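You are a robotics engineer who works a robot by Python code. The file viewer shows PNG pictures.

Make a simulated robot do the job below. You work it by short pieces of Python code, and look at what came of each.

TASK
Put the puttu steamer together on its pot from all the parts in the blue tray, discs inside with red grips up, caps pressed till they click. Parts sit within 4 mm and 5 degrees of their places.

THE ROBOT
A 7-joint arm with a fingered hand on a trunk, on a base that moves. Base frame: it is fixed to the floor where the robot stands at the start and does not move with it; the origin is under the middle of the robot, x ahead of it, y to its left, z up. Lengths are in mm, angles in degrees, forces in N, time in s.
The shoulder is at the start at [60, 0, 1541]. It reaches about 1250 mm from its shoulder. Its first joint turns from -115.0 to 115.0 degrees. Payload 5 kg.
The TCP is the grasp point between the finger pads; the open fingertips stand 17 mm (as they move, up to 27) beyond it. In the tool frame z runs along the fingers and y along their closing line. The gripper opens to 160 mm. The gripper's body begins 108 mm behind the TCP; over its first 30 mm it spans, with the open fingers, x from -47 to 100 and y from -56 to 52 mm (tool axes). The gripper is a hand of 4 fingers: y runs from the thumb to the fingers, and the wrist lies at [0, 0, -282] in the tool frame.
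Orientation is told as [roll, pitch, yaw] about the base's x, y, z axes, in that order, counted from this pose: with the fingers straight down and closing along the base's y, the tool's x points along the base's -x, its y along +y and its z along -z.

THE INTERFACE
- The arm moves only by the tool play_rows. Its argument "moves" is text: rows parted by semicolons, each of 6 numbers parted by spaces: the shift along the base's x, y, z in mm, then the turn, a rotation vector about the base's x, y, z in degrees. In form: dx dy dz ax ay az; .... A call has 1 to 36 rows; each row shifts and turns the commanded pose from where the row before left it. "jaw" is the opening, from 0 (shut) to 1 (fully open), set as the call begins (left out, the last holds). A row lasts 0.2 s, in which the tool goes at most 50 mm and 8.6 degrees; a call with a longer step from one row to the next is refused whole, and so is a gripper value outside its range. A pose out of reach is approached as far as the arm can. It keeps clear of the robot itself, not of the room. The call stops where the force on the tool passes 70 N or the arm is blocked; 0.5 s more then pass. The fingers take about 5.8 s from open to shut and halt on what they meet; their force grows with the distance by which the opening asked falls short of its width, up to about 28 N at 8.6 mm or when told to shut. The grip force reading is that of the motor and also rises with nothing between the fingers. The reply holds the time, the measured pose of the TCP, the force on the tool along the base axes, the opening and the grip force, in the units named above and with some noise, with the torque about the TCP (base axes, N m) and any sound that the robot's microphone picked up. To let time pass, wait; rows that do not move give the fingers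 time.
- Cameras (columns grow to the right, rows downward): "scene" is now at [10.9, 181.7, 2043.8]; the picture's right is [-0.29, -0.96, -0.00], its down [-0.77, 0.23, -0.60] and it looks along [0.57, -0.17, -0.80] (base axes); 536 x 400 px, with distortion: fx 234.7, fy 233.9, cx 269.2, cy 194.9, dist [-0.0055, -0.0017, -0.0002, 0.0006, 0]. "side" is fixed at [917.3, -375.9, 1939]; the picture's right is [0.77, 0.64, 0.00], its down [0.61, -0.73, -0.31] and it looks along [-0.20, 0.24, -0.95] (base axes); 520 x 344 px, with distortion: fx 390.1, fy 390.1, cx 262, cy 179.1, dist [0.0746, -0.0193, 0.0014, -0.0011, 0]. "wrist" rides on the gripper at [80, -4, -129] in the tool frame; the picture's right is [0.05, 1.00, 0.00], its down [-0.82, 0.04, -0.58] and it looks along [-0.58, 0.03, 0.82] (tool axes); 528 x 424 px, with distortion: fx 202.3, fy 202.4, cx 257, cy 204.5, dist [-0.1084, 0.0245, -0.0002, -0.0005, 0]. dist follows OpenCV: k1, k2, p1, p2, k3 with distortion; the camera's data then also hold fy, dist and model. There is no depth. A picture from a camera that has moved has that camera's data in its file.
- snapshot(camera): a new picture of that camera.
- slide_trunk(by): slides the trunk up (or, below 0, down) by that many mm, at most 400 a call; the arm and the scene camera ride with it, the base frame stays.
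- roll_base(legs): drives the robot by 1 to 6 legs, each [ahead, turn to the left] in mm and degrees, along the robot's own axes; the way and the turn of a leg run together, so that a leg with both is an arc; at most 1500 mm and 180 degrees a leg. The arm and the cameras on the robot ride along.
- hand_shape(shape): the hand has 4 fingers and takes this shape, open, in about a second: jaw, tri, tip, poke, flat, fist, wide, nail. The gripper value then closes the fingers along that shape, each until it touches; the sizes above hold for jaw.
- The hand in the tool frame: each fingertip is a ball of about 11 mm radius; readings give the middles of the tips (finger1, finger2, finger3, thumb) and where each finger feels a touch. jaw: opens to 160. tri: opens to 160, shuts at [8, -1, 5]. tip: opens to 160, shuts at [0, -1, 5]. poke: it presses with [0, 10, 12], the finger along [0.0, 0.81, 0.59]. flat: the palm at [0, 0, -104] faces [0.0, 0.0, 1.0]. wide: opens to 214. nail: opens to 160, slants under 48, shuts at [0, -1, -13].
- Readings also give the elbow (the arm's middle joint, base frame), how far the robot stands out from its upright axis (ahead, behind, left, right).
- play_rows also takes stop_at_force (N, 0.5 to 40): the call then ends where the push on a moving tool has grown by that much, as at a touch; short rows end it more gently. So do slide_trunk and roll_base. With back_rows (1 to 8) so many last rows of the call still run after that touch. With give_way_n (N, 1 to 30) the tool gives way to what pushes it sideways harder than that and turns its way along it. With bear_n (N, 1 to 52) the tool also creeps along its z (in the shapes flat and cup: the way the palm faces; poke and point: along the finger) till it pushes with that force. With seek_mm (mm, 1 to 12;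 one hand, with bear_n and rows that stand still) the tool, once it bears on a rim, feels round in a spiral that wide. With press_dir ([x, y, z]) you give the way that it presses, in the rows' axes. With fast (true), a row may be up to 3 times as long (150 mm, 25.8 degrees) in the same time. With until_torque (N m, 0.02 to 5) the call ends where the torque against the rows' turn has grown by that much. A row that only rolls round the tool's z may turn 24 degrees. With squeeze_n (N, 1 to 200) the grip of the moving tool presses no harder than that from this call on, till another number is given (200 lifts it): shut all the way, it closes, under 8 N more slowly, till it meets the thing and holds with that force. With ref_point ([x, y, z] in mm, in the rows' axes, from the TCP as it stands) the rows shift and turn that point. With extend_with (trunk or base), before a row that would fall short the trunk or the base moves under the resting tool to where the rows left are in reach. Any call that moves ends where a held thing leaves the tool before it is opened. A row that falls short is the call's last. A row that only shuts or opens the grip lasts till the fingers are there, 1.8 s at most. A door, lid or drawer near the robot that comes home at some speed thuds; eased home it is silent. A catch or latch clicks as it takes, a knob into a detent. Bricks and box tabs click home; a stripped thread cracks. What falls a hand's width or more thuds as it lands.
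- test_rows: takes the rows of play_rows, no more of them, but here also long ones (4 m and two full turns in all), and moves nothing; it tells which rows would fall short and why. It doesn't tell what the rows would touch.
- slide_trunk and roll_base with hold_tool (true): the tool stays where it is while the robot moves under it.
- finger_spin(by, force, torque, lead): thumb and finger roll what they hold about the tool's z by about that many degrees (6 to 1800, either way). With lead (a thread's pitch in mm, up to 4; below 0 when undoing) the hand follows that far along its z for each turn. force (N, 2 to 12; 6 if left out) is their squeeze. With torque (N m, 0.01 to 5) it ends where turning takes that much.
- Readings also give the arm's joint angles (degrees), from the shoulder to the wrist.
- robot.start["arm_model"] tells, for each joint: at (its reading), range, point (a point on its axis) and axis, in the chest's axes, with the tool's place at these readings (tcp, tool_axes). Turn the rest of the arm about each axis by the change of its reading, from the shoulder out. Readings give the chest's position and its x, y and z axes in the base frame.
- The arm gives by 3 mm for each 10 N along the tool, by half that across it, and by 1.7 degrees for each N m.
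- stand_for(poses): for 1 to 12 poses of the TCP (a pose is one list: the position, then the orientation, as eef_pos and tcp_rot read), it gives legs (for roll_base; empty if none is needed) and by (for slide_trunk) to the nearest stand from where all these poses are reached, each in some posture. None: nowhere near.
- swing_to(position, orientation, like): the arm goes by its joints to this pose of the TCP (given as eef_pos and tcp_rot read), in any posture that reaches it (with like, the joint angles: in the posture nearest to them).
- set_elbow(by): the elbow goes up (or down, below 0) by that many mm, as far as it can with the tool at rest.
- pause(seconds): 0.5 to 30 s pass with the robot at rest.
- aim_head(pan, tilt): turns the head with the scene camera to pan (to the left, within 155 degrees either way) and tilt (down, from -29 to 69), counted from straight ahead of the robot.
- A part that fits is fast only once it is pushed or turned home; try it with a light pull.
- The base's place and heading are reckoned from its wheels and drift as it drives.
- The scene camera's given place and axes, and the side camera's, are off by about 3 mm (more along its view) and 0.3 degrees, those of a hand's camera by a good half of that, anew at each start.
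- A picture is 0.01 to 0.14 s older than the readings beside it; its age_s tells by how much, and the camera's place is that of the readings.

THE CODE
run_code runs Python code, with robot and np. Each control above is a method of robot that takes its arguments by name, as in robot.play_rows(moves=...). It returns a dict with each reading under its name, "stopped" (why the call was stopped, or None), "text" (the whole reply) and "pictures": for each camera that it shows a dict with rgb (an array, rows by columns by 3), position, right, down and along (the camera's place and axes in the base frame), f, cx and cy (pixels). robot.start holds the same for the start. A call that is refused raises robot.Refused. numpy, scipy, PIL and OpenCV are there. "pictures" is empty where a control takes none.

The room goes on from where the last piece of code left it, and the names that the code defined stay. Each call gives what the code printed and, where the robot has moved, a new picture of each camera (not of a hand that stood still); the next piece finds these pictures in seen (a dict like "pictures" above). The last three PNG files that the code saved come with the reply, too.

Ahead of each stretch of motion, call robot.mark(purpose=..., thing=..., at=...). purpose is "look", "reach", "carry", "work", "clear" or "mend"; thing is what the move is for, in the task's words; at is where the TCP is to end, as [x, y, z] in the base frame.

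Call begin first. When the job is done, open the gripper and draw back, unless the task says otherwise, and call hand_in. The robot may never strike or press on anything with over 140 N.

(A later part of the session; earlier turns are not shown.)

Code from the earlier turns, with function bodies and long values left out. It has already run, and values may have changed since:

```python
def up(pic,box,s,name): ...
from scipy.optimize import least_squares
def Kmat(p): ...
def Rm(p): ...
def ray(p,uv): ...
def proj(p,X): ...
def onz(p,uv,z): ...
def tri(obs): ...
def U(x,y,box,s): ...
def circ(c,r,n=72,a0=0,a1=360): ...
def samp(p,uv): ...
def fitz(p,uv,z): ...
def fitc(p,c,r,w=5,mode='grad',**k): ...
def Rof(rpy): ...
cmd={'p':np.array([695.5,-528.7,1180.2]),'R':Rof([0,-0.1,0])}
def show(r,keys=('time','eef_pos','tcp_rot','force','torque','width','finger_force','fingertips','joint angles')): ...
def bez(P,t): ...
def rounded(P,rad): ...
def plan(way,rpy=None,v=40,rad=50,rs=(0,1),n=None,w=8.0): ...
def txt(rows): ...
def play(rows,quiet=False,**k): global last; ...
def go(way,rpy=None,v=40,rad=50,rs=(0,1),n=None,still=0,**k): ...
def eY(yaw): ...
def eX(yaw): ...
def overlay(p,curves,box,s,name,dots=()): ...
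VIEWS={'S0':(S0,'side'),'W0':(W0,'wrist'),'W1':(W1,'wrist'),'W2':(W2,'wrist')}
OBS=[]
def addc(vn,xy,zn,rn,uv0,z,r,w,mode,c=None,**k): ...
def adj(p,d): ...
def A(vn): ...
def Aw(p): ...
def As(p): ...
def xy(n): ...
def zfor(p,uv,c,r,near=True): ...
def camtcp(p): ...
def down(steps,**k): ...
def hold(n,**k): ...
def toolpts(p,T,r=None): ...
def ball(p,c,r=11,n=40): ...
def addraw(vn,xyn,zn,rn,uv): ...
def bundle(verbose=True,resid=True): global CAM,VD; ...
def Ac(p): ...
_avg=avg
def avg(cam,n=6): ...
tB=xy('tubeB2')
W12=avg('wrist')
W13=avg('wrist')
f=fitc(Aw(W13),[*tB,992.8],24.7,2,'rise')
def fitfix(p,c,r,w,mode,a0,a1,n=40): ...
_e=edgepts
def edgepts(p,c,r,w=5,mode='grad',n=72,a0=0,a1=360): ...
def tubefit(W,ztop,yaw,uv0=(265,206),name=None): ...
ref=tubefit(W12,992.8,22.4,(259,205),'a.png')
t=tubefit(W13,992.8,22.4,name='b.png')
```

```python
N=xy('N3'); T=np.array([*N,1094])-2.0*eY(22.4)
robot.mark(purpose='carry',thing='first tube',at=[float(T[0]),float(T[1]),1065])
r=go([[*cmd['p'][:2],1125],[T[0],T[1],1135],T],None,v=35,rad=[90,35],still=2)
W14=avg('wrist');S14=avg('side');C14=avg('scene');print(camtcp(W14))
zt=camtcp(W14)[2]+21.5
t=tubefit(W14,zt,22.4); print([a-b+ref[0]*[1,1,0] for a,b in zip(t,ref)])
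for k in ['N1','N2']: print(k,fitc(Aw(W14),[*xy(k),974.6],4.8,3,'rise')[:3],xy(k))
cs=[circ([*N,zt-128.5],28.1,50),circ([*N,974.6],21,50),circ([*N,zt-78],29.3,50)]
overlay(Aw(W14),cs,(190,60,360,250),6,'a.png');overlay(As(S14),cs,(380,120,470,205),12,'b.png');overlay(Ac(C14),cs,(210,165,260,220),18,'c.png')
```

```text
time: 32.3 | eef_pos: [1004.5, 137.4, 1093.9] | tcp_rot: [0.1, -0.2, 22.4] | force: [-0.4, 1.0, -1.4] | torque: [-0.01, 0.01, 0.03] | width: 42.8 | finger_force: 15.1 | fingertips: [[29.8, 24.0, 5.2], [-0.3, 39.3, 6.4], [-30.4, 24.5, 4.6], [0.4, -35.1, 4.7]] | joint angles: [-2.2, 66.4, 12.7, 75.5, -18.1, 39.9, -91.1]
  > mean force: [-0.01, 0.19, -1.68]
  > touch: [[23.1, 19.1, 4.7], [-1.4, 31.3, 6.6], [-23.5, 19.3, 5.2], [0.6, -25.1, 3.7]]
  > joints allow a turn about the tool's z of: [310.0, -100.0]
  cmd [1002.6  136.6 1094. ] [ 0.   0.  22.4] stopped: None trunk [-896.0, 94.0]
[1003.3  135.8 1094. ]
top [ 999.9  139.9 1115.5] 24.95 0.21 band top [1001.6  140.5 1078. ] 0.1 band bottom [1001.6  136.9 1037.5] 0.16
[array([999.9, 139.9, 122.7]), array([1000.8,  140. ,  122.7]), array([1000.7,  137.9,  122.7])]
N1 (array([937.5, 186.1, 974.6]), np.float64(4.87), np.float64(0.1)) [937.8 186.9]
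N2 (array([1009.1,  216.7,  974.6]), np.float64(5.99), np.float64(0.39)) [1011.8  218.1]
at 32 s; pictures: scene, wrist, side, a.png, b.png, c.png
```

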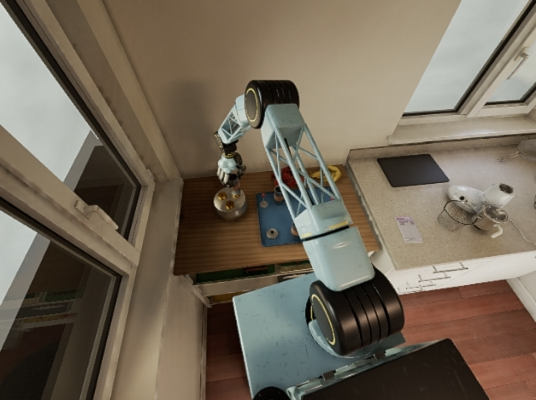

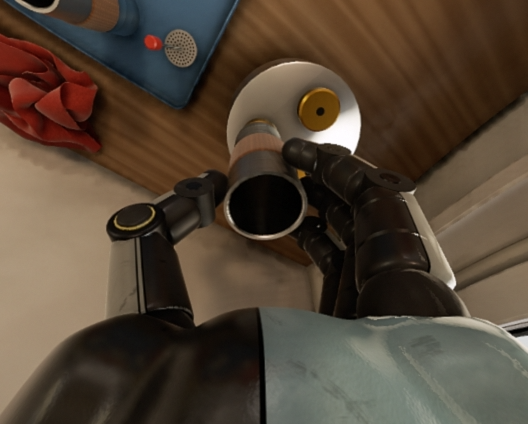

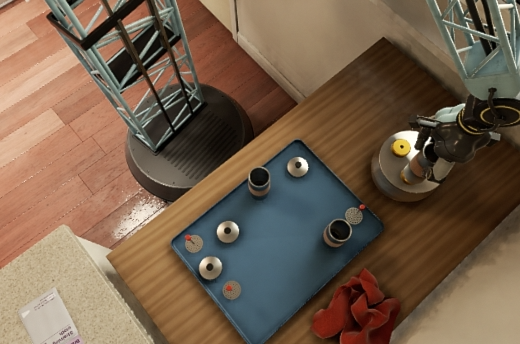

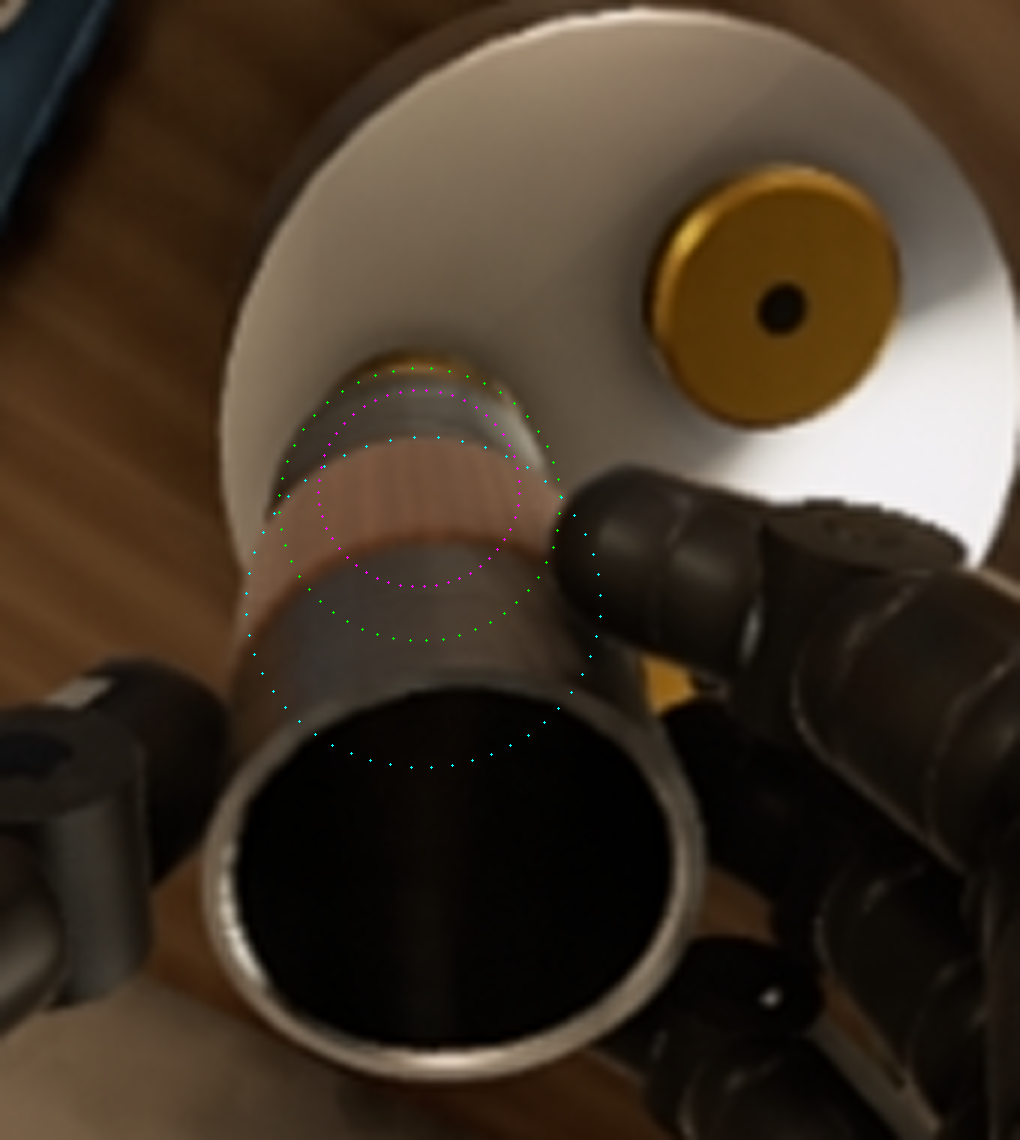

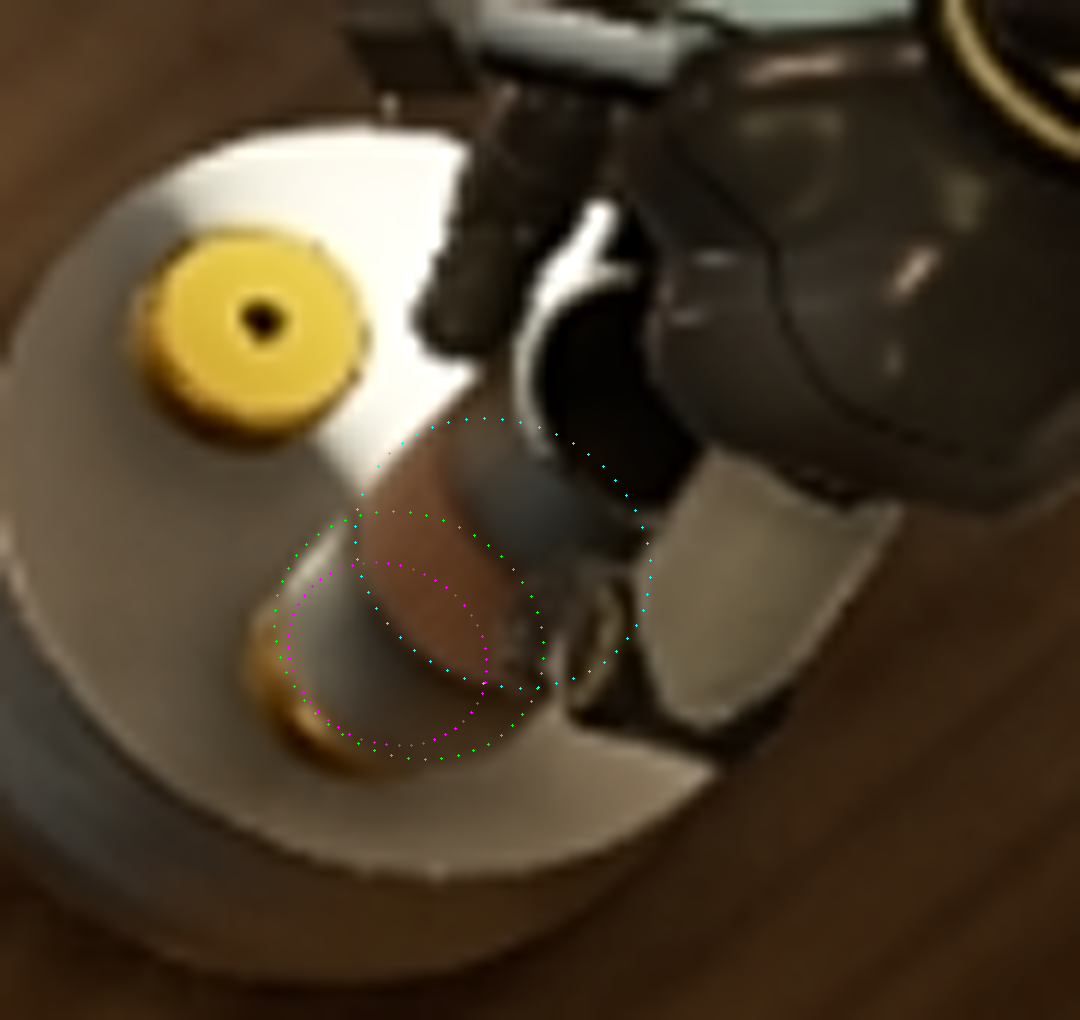

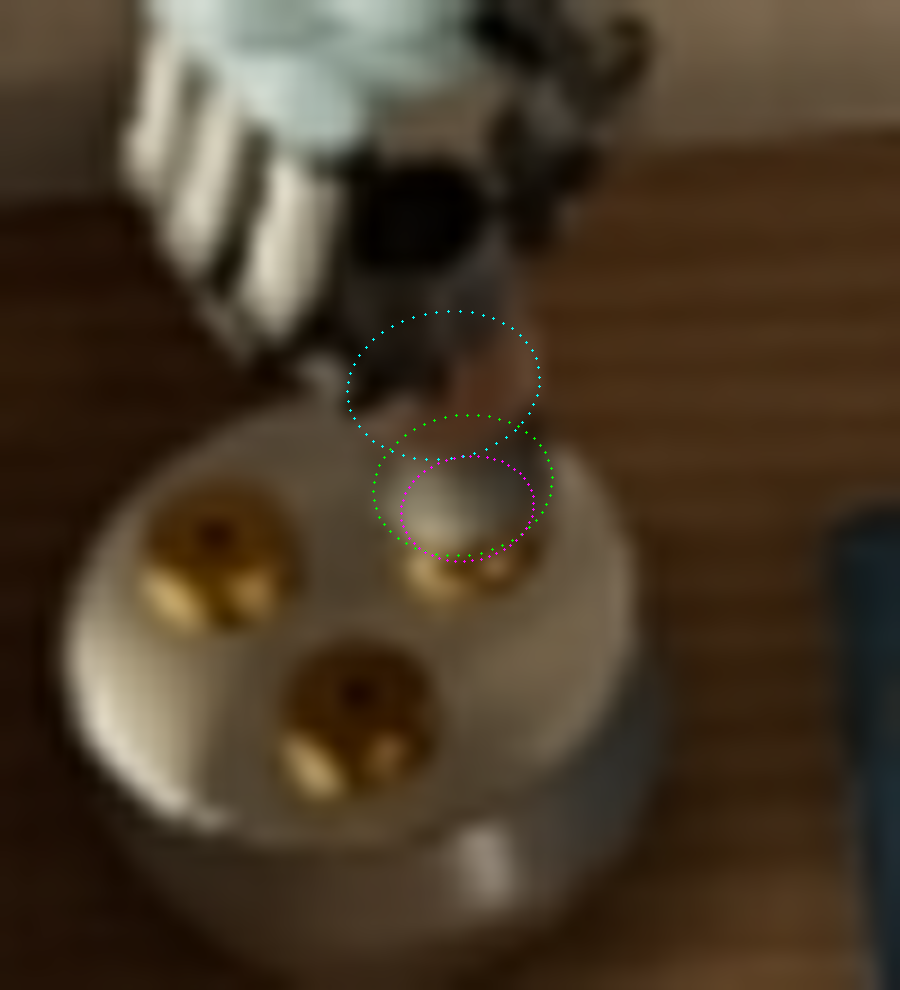

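```python
r=go([cmd['p']+[0.8,-1.6,-7]],[1.5,0,22.4],n=2,quiet=True)
r=down([3,3,2,2,2,3,3,2,2,2,1.5,1.5,1.5],stop_at_force=8)
W15=avg('wrist');S15=avg('side');print(camtcp(W15))
zt=camtcp(W15)[2]+21.5
t=tubefit(W15,zt,22.4)
for k in ['N1']: print(k,fitc(Aw(W15),[*xy(k),974.6],4.8,3,'rise')[:3],xy(k))
cs=[circ([*N,957.5],28.1,50),circ([*N,zt],24.7,50)]
overlay(Aw(W15),cs,(190,60,360,250),6,'a.png');overlay(As(S15),cs,(380,120,470,205),12,'b.png')
```

```text
time: 36.1 | eef_pos: [1003.0, 135.2, 1065.4] | tcp_rot: [1.6, 0.2, 22.5] | force: [-0.4, -0.9, 1.2] | torque: [0.03, 0.0, 0.02] | width: 42.3 | finger_force: 15.2 | fingertips: [[30.0, 23.0, 4.5], [-0.3, 39.3, 6.4], [-30.4, 24.5, 4.6], [0.4, -35.1, 4.7]] | joint angles: [-1.1, 69.3, 13.6, 73.5, -17.8, 39.7, -92.4]
  > touch: [[23.2, 17.6, 4.3], [0.0, 30.8, 7.4], [-22.9, 18.8, 5.0], [1.2, -25.1, 3.9]]
  > joints allow a turn about the tool's z of: [310.0, -100.0]
  > stopped in row 12: the force on the tool changed by as much as was asked; the commanded pose now lies on the row's line, as far along as the tool got
  cmd [1003.4  135.  1065.4] [ 1.5 -0.  22.4] stopped: stopped in row 12: the force on the tool changed by as much as was asked; the commanded pose now lies on the row's line, as far along as the tool got trunk [-896.0, 94.0]
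[1005.4  134.1 1065.8]
top [1002.9  137.3 1087.3] 24.92 0.1 band top [1003.8  138.2 1049.8] 0.18 band bottom [1003.1  135.7 1009.3] 0.21
N1 (array([939.6, 186.3, 974.6]), np.float64(4.84), np.float64(0.1)) [937.8 186.9]
at 36 s; pictures: scene, wrist, side, a.png, b.png
```

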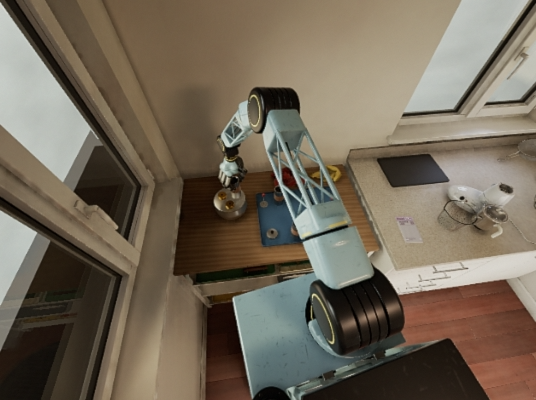

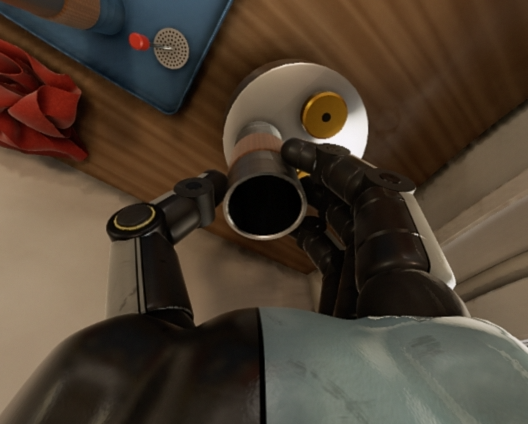

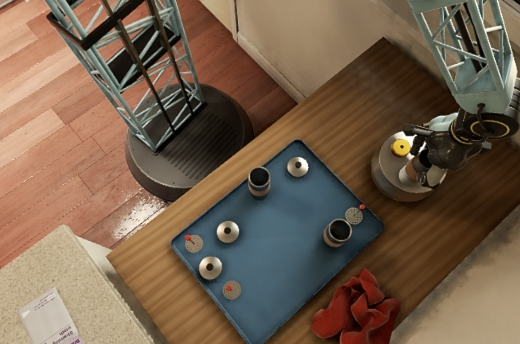

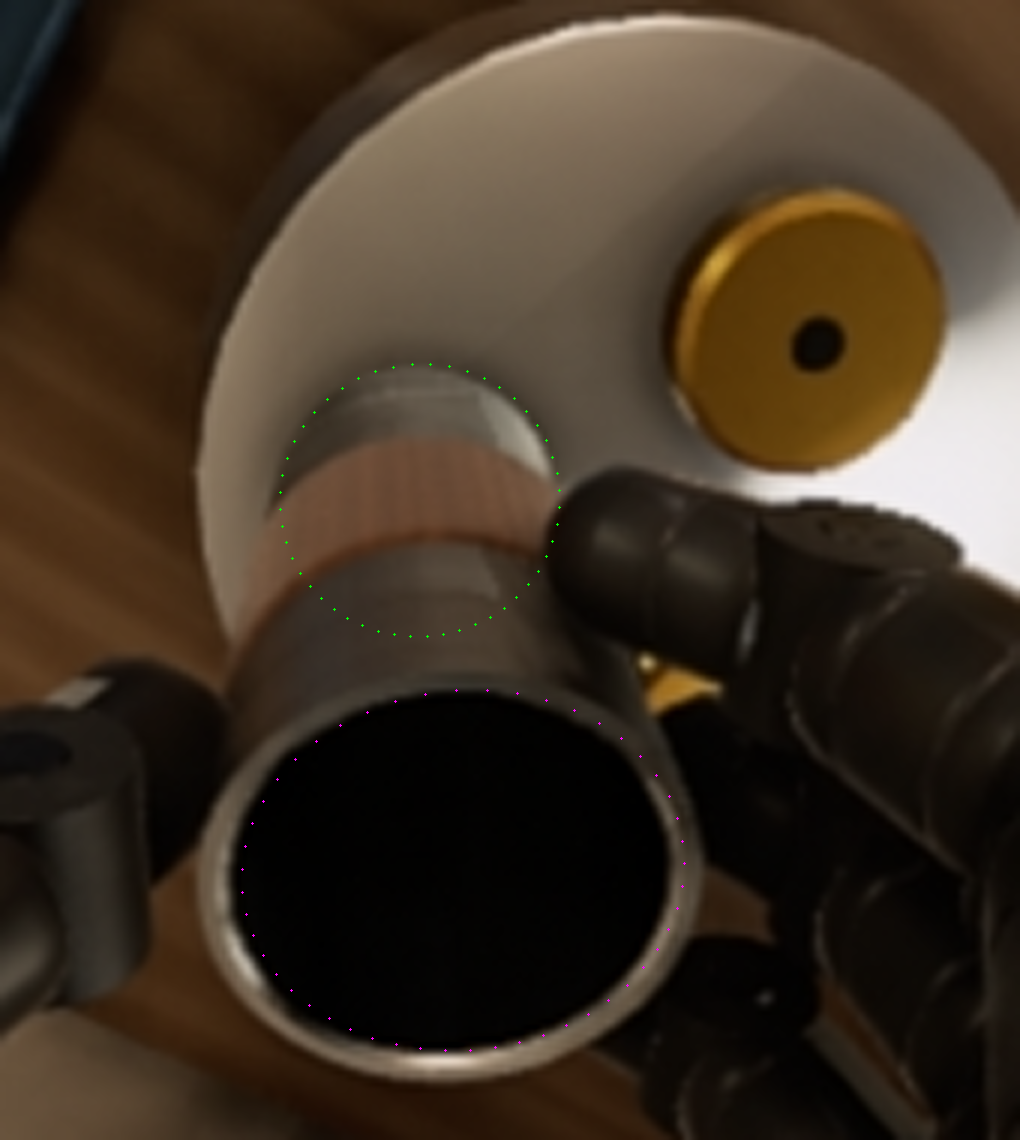

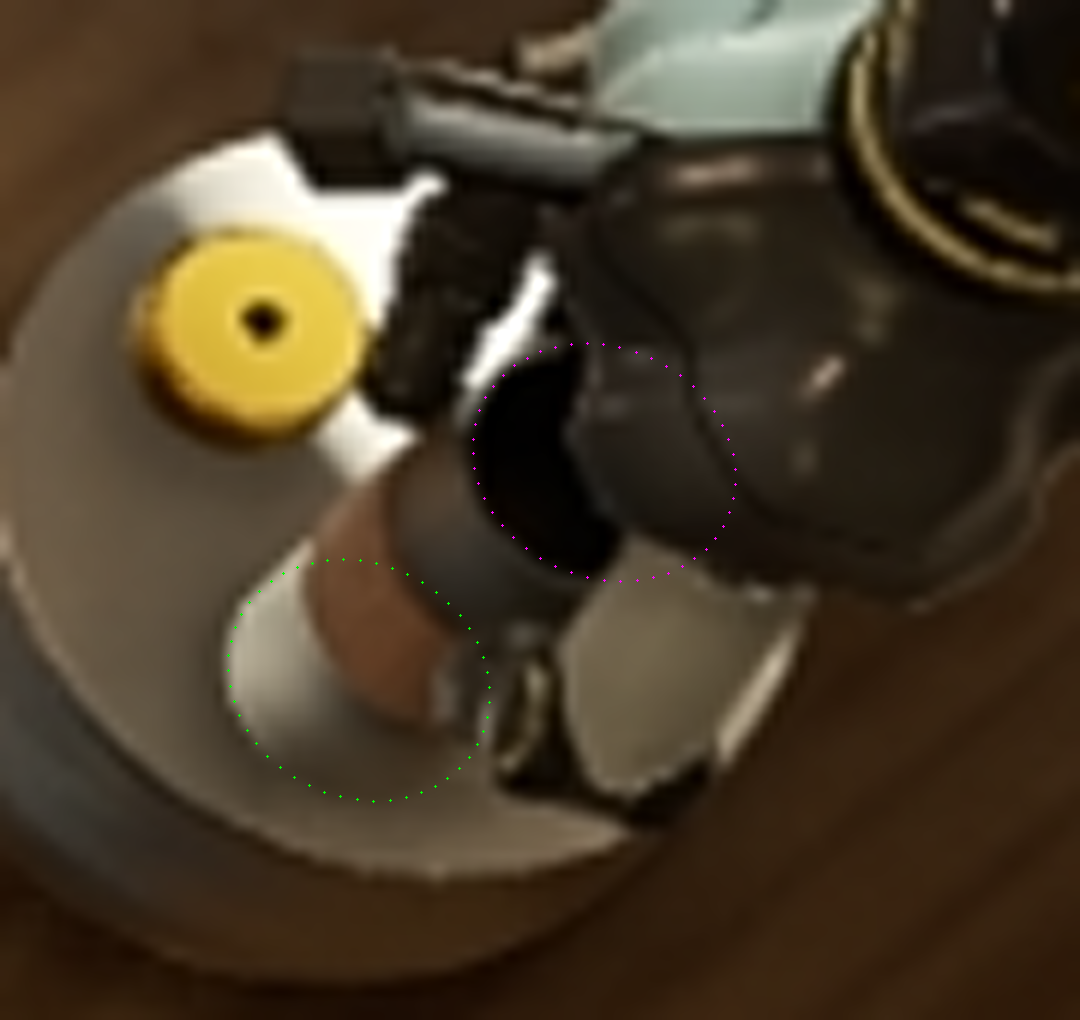

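```python
robot.mark(purpose='clear',thing='first tube',at=[1003,135,1125])
r=hold(1,jaw=80/160)
W16=avg('wrist'); print(fitc(Aw(W16),[*xy('N3'),1086.5],24.7,3,'rise')[:3],fitc(Aw(W16),[*xy('N1'),974.6],4.8,3,'rise')[:3])
if r['width']>72:
    tC=np.array([*xy('tubeC'),972])-4.3*eY(33)
    robot.mark(purpose='reach',thing='second tube',at=tC.tolist())
    r=go([[*cmd['p'][:2],1145],[tC[0],tC[1],1125],[tC[0],tC[1],1022]],[0,0,33],v=40,rad=[35,80],rs=(.2,.9))
    W17=avg('wrist');S17=avg('side');print(camtcp(W17))
    print(fitc(Aw(W17),[*xy('tubeC'),992.8],24.7,3,'rise')[:3],xy('tubeC'))
    print(fitc(As(S17),[*xy('N3'),1086.5],26.7,4,'peak')[:3],[fitc(As(S17),[*xy(k),974.6],4.6,3,'rise')[0][:2]-xy(k) for k in ['N1','N2']])
    overlay(As(S17),cs,(360,110,470,205),10,'b.png')
```

```text
time: 38.0 | eef_pos: [1003.1, 135.3, 1065.3] | tcp_rot: [1.6, 0.2, 22.4] | force: [0.7, -0.1, 0.9] | torque: [0.01, 0.02, 0.0] | width: 79.7 | finger_force: 0.0 | fingertips: [[29.6, 50.1, 6.0], [0.4, 52.0, 6.2], [-30.5, 49.9, 6.1], [0.6, -51.3, 3.8]] | joint angles: [-1.1, 69.4, 13.6, 73.5, -17.8, 39.7, -92.3]
  > mean force: [-0.05, -0.15, 0.34]
  > joints allow a turn about the tool's z of: [310.0, -100.0]
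  cmd [1003.4  135.  1065.4] [ 1.5 -0.  22.4] stopped: None trunk [-896.0, 94.0]
(array([1003.3,  137.5, 1086.5]), np.float64(25.12), np.float64(0.1)) (array([939.5, 186.3, 974.6]), np.float64(4.88), np.float64(0.1))
time: 41.2 | eef_pos: [947.9, -107.0, 1021.7] | tcp_rot: [-0.1, 0.2, 33.0] | force: [0.3, 0.4, -0.6] | torque: [-0.02, 0.0, 0.02] | width: 79.1 | finger_force: 0.2 | fingertips: [[29.6, 50.1, 6.0], [0.2, 51.2, 6.8], [-30.5, 49.9, 6.1], [0.6, -51.3, 3.8]] | joint angles: [17.9, 69.1, 14.1, 83.4, -26.5, 30.9, -112.5]
  > joints allow a turn about the tool's z of: [350.0, -80.0]
  cmd [ 946.9 -108.1 1022. ] [ 0.  0. 33.] stopped: None trunk [-896.0, 94.0]
[ 948.6 -108.5 1021.4]
(array([ 944.8, -105.2,  992.8]), np.float64(24.77), np.float64(0.19)) [ 944.5 -104.5]
(array([1001.8,  139.3, 1086.5]), np.float64(27.57), np.float64(0.26)) [array([0.3, 0.4]), array([ 0.2, -4.4])]
at 41 s; pictures: scene, wrist, side, b.png
```

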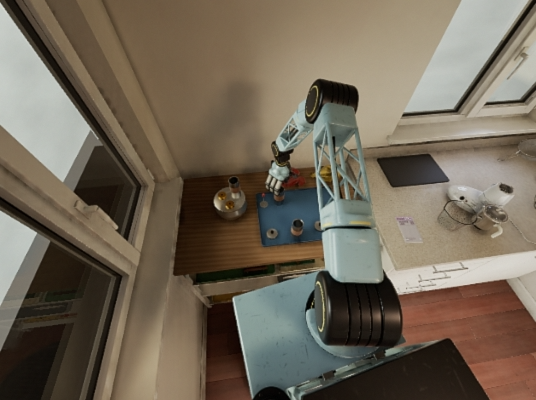

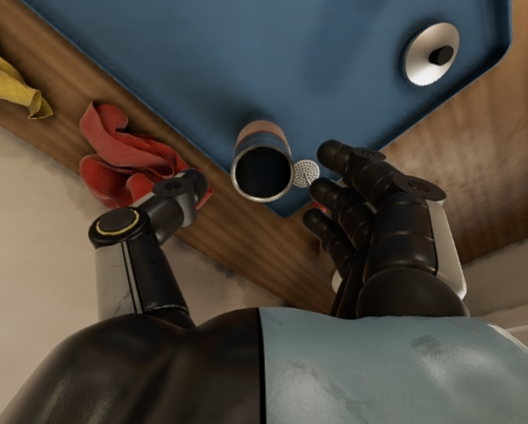

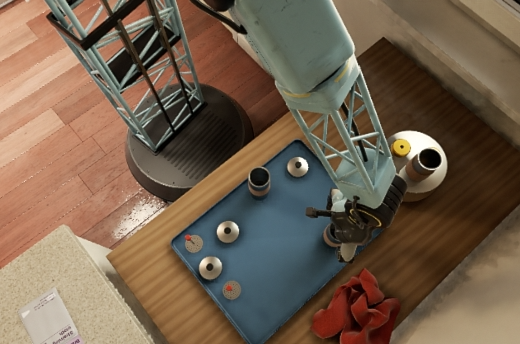

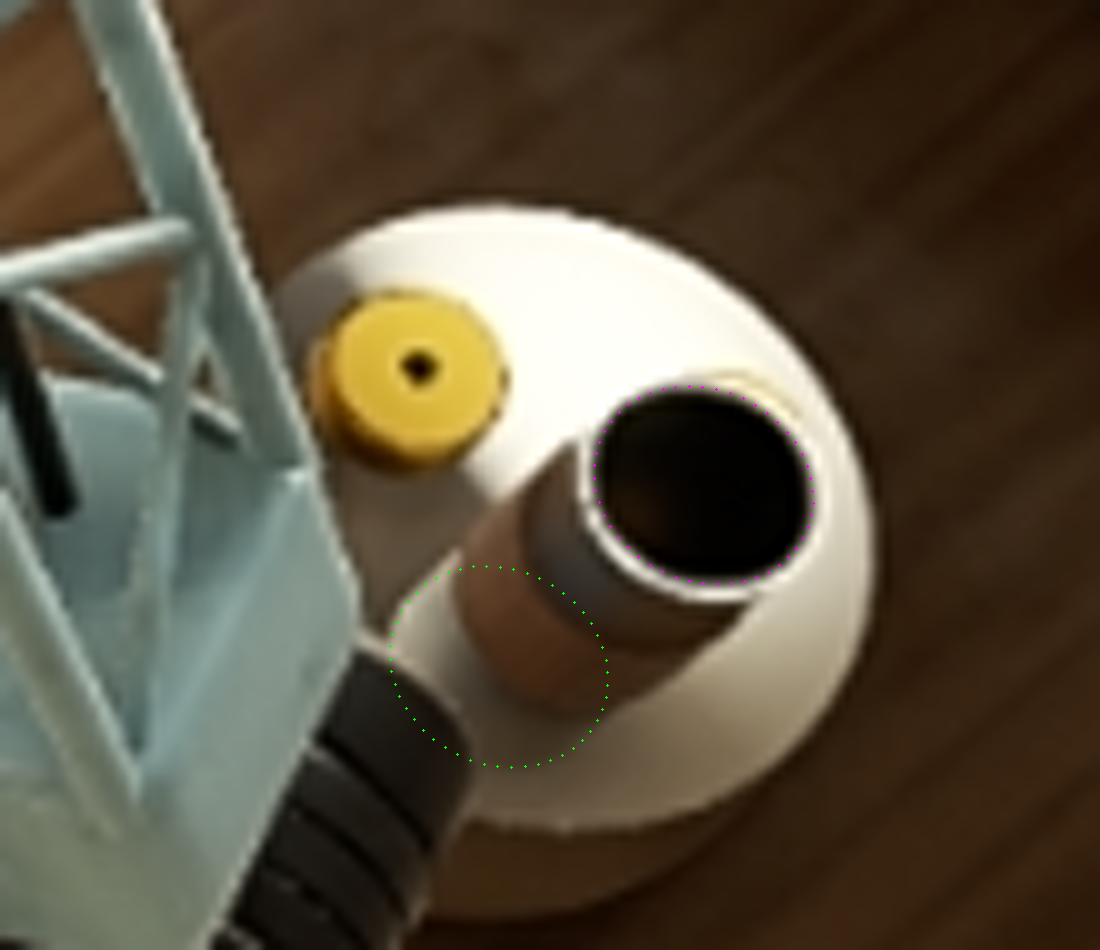

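```python
VIEWS['W17']=(W17,'wrist'); addc('W17','tubeC','ztube','rtin',None,993,24.5,2,'rise',c=[*xy('tubeC'),993])
r=go([cmd['p']*[1,1,0]+[0,0,972]],v=20,quiet=True)
W18=avg('wrist'); ref=tubefit(W18,992.8,33); d=ref[0]-camtcp(W18); print(d@eX(33),d@eY(33))
if np.hypot(d@eX(33)-1.3,d@eY(33)-5)<3:
    r=hold(1,jaw=20/160,squeeze_n=15)
    W19=avg('wrist'); t=tubefit(W19,992.8,33); print([a-b-(camtcp(W19)-camtcp(W18)) for a,b in zip(t,ref)])
```

```text
W17 tubeC ztube [ 944.7 -105.   993. ] 24.44 0.14 72
top [ 944.5 -105.4  992.8] 24.74 0.1 band top [ 945.7 -104.2  955.3] 0.1 band bottom [ 944.5 -105.8  914.8] 0.2
0.6717742126113937 4.632760402731658
time: 44.1 | eef_pos: [947.5, -107.9, 973.4] | tcp_rot: [-0.1, 0.1, 32.9] | force: [0.3, 0.1, 0.3] | torque: [0.01, 0.01, -0.03] | width: 42.6 | finger_force: 15.0 | fingertips: [[30.6, 24.5, 5.0], [-0.3, 41.5, 6.4], [-30.0, 26.6, 4.6], [-0.1, -33.3, 3.6]] | joint angles: [16.9, 73.9, 12.6, 80.1, -25.9, 28.9, -113.2]
  > mean force: [0.08, -0.05, -0.03]
  > touch: [[22.7, 20.4, 4.9], [0.1, 32.9, 6.7], [-22.8, 20.7, 5.2], [-0.3, -23.0, 4.0]]
  > joints allow a turn about the tool's z of: [340.0, -80.0]
  cmd [ 946.9 -108.1  972. ] [ 0.  0. 33.] stopped: None trunk [-896.0, 94.0]
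top [ 943.1 -103.7  992.8] 24.91 0.11 band top [ 944.1 -102.5  955.3] 0.1 band bottom [ 944.  -105.2  914.8] 0.11
[array([-1.6,  1.7,  0.3]), array([-1.8,  1.7,  0.3]), array([-0.7,  0.6,  0.3])]
at 44 s; pictures: scene, wrist, side
```

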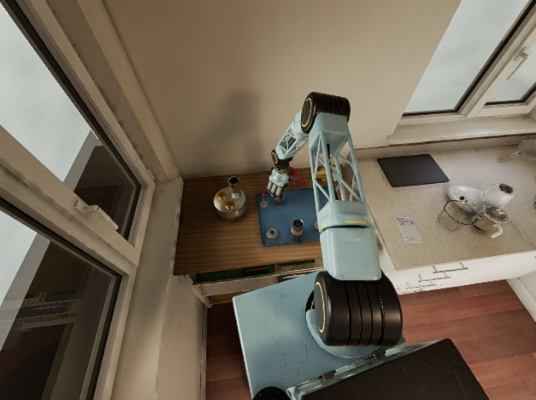

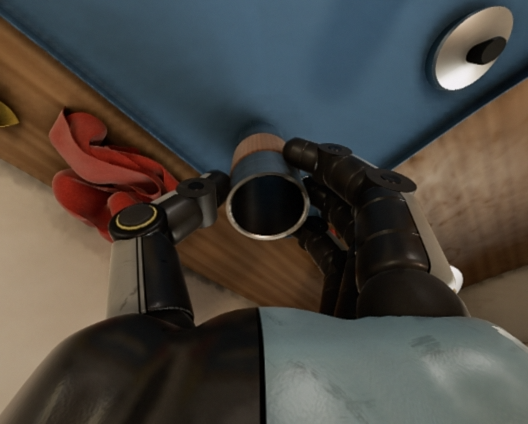

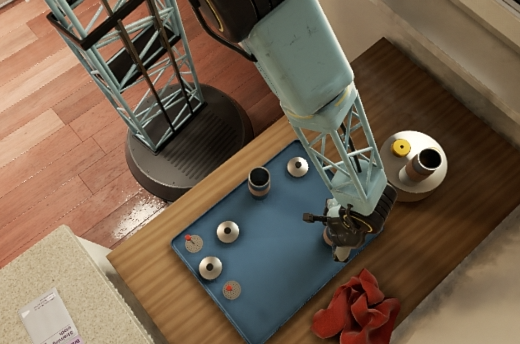

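```python
N=xy('N2'); yw=42; T=np.array([*N,1094])-6.5*eY(yw)-0.5*eX(yw)
robot.mark(purpose='carry',thing='second tube',at=[float(T[0]),float(T[1]),1066])
way=[[*cmd['p'][:2],1200],[T[0],T[1],1228],T]
rows=plan(way,[1,0,yw],v=40,rad=[140,40]); X=cmd['p']+np.cumsum(rows[:,:3],0)
for x in X: print(x, 'bottom',round(x[2]-108), 'dN3',round(np.linalg.norm(x[:2]+6.5*eY(yw)[:2]-xy('N3'))),'dGrip',round(np.linalg.norm(x[:2]+6.5*eY(yw)[:2]-xy('discA'))))
```

```text
[ 946.9 -108.1  979.6] bottom 872 dN3 249 dGrip 92
[ 946.9 -108.1 1002.3] bottom 894 dN3 249 dGrip 92
[ 946.9 -108.1 1040.1] bottom 932 dN3 249 dGrip 92
[ 947.  -107.5 1077.9] bottom 970 dN3 248 dGrip 91
[ 948.3 -101.5 1115.2] bottom 1007 dN3 242 dGrip 85
[ 951.4  -87.2 1149.9] bottom 1042 dN3 228 dGrip 70
[ 956.6  -63.2 1178.5] bottom 1070 dN3 203 dGrip 46
[ 963.5  -31.6 1197.8] bottom 1090 dN3 171 dGrip 15
[ 971.1    3.8 1208.5] bottom 1100 dN3 134 dGrip 24
[ 979.1   40.5 1212.9] bottom 1105 dN3 97 dGrip 61
[ 987.    77.4 1216.1] bottom 1108 dN3 59 dGrip 99
[ 995.   114.2 1219.4] bottom 1111 dN3 22 dGrip 136
[1003.   151.1 1222.6] bottom 1115 dN3 18 dGrip 174
[1011.   188.  1224.3] bottom 1116 dN3 55 dGrip 212
[1016.3  212.6 1199.9] bottom 1092 dN3 80 dGrip 237
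[1016.5  213.6 1162.1] bottom 1054 dN3 81 dGrip 238
[1016.5  213.6 1124.3] bottom 1016 dN3 81 dGrip 238
[1016.5  213.6 1101.6] bottom 994 dN3 81 dGrip 238
[1016.5  213.6 1094. ] bottom 986 dN3 81 dGrip 238
at 44 s; pictures: none, as the robot has not moved
```

```python
r=play(np.vstack([rows,np.zeros((1,6))]))
def tubecheck(N,yw,others,tag=True):
    W=avg('wrist');S=avg('side');C=avg('scene');tc=camtcp(W);print('camtcp',tc,'N',N)
    zt=tc[2]+21
    t=tubefit(W,zt,yw,(268,206))
    a=yw+180
    for m in ('grad',):
        f=fitfix(Aw(W),[*t[2][:2],zt-128.5],28.1,2.5,m,a-70,a+70); print('foot',f[0],round(f[1],2))
    for k in others: print(k,fitc(Aw(W),[*xy(k),974.6],4.8,3,'rise')[0][:2]-xy(k))
    cs=[circ([*N,zt-128.5],28.1,50),circ([*N,957.5],24,50),circ([*N,zt-78],29.3,50),circ([*N,zt],24.7,50)]
    overlay(Aw(W),cs,(170,50,360,250),6,'a.png');overlay(Ac(C),cs,(200,160,260,220),16,'c.png')
    return W,S,C
W20,S20,C20=tubecheck(N,yw,['N1'])
```

```text
time: 48.5 | eef_pos: [1016.9, 213.3, 1093.6] | tcp_rot: [1.3, 0.2, 42.1] | force: [0.5, -0.2, -1.3] | torque: [-0.01, 0.0, -0.03] | width: 42.3 | finger_force: 15.2 | fingertips: [[30.6, 24.5, 5.0], [-0.3, 41.5, 6.4], [-30.0, 26.6, 4.6], [-0.1, -33.3, 3.6]] | joint angles: [-4.1, 70.6, 19.1, 67.7, -24.0, 46.1, -103.9]
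  > touch: [[22.9, 20.2, 4.7], [-1.0, 33.3, 7.0], [-22.8, 20.5, 4.9], [-1.5, -23.6, 4.0]]
  > joints allow a turn about the tool's z of: [320.0, -80.0]
  cmd [1016.5  213.6 1094. ] [ 1. -0. 42.] stopped: None trunk [-896.0, 94.0]
camtcp [1018.1  212.5 1092. ] N [1011.8  218.1]
top [1013.3  217.3 1113. ] 25.55 0.26 band top [1014.1  217.4 1075.5] 0.15 band bottom [1014.3  216.6 1035. ] 0.42
foot [1013.7  216.9  984.5] 0.41
N1 [ 0.8 -0.7]
at 48 s; pictures: scene, wrist, side, a.png, c.png
```

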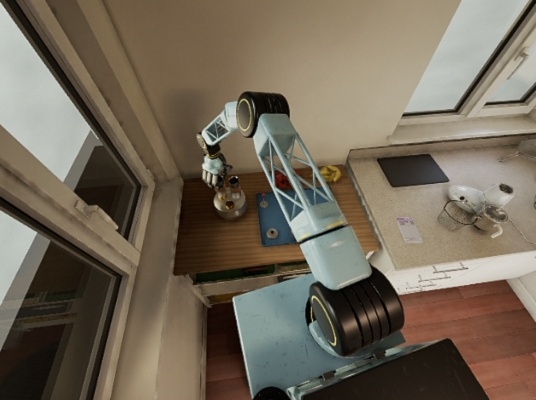

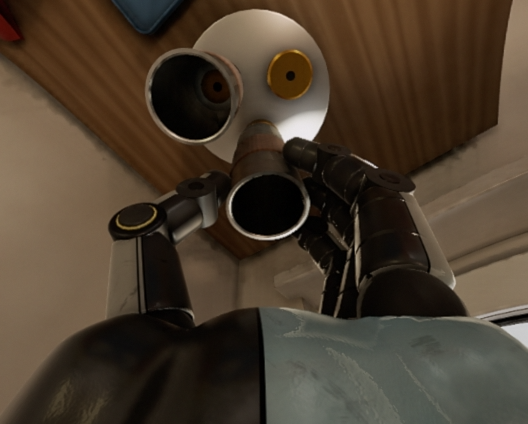

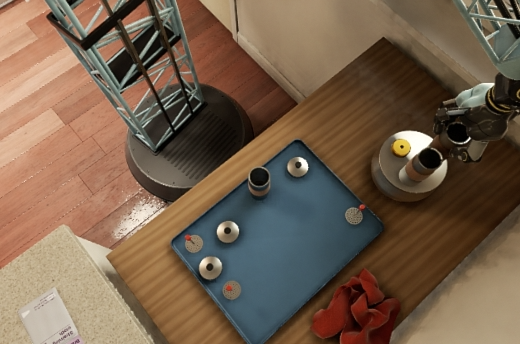

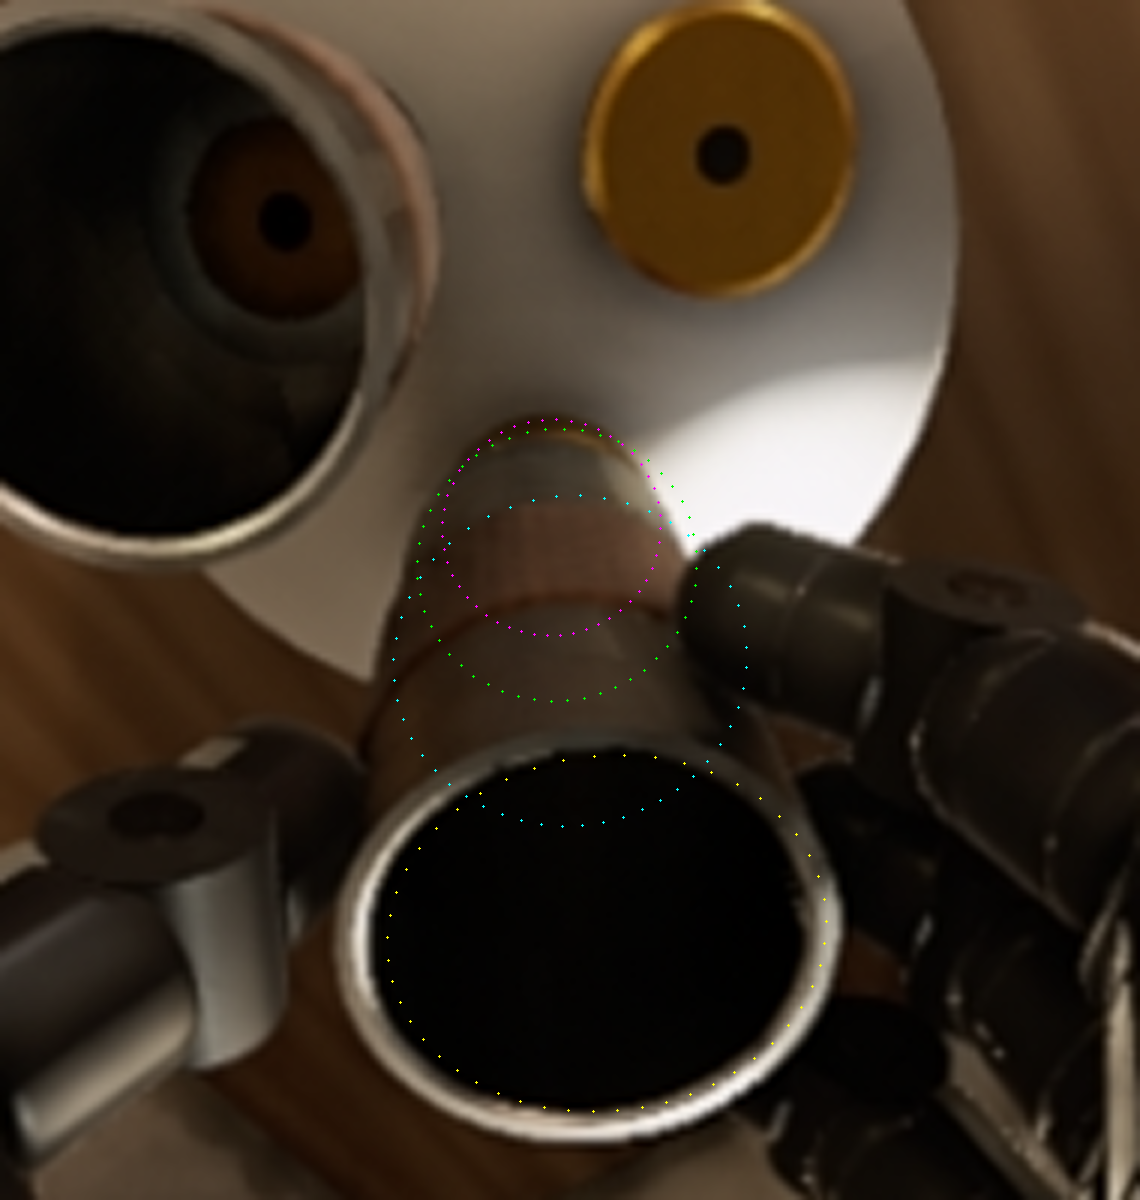

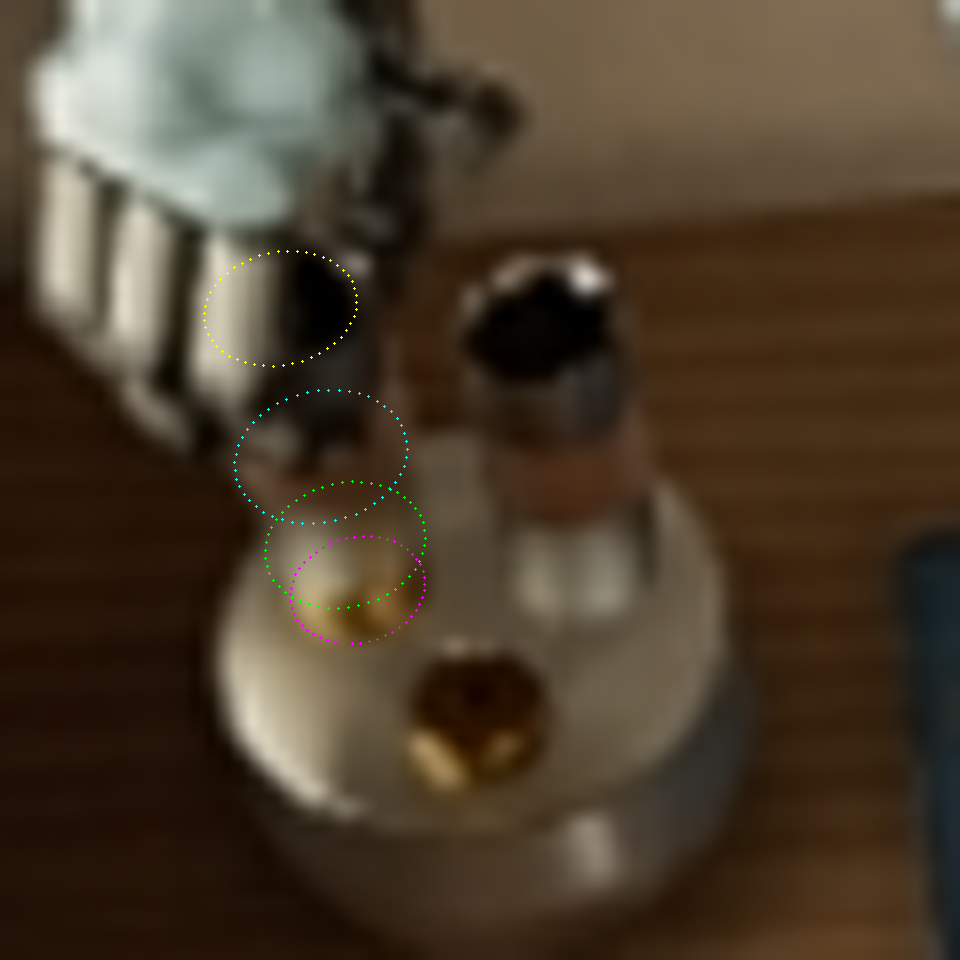

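```python
def seat(dxy,steps,**k):
    rows=np.array([[0,0,-s,0,0,0] for s in steps],float); rows[0,:2]=np.array(dxy)*.6; rows[1,:2]=np.array(dxy)*.4
    p0=cmd['p'].copy(); r=play(rows,quiet=True,**k); cmd['p'][:2]=p0[:2]+dxy; show(r); return r
r=seat([-1.2,.5],[4,4,3,2,2,3,3,3,2,2,1.5,1.5,1.5,1.5,1.5],stop_at_force=8)
W21,S21,C21=tubecheck(N,yw,['N1','N3'])
```

```text
time: 51.8 | eef_pos: [1015.5, 213.4, 1066.3] | tcp_rot: [1.2, 0.2, 42.1] | force: [0.3, 0.1, 1.6] | torque: [-0.05, -0.04, -0.02] | width: 42.7 | finger_force: 15.2 | fingertips: [[30.2, 23.8, 4.3], [-0.5, 40.7, 5.9], [-30.2, 25.4, 5.1], [-0.1, -33.3, 3.6]] | joint angles: [-4.6, 72.8, 18.7, 66.7, -24.4, 44.9, -103.6]
  > touch: [[23.2, 18.8, 4.2], [0.3, 33.2, 5.9], [-22.2, 20.1, 5.7], [-0.8, -22.3, 3.7]]
  > joints allow a turn about the tool's z of: [320.0, -80.0]
  > stopped in row 14: the force on the tool changed by as much as was asked; the commanded pose now lies on the row's line, as far along as the tool got
  cmd [1015.3  214.1 1066.3] [ 1. -0. 42.] stopped: stopped in row 14: the force on the tool changed by as much as was asked; the commanded pose now lies on the row's line, as far along as the tool got trunk [-896.0, 94.0]
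camtcp [1016.2  213.7 1065.2] N [1011.8  218.1]
top [1012.7  219.1 1086.2] 25.82 0.19 band top [1012.8  218.4 1048.7] 0.12 band bottom [1012.1  217.9 1008.2] 0.15
foot [1012.1  217.5  957.7] 0.17
N1 [ 0.6 -0.5]
N3 [ 0.1 -0.3]
at 52 s; pictures: scene, wrist, side, a.png, c.png
```

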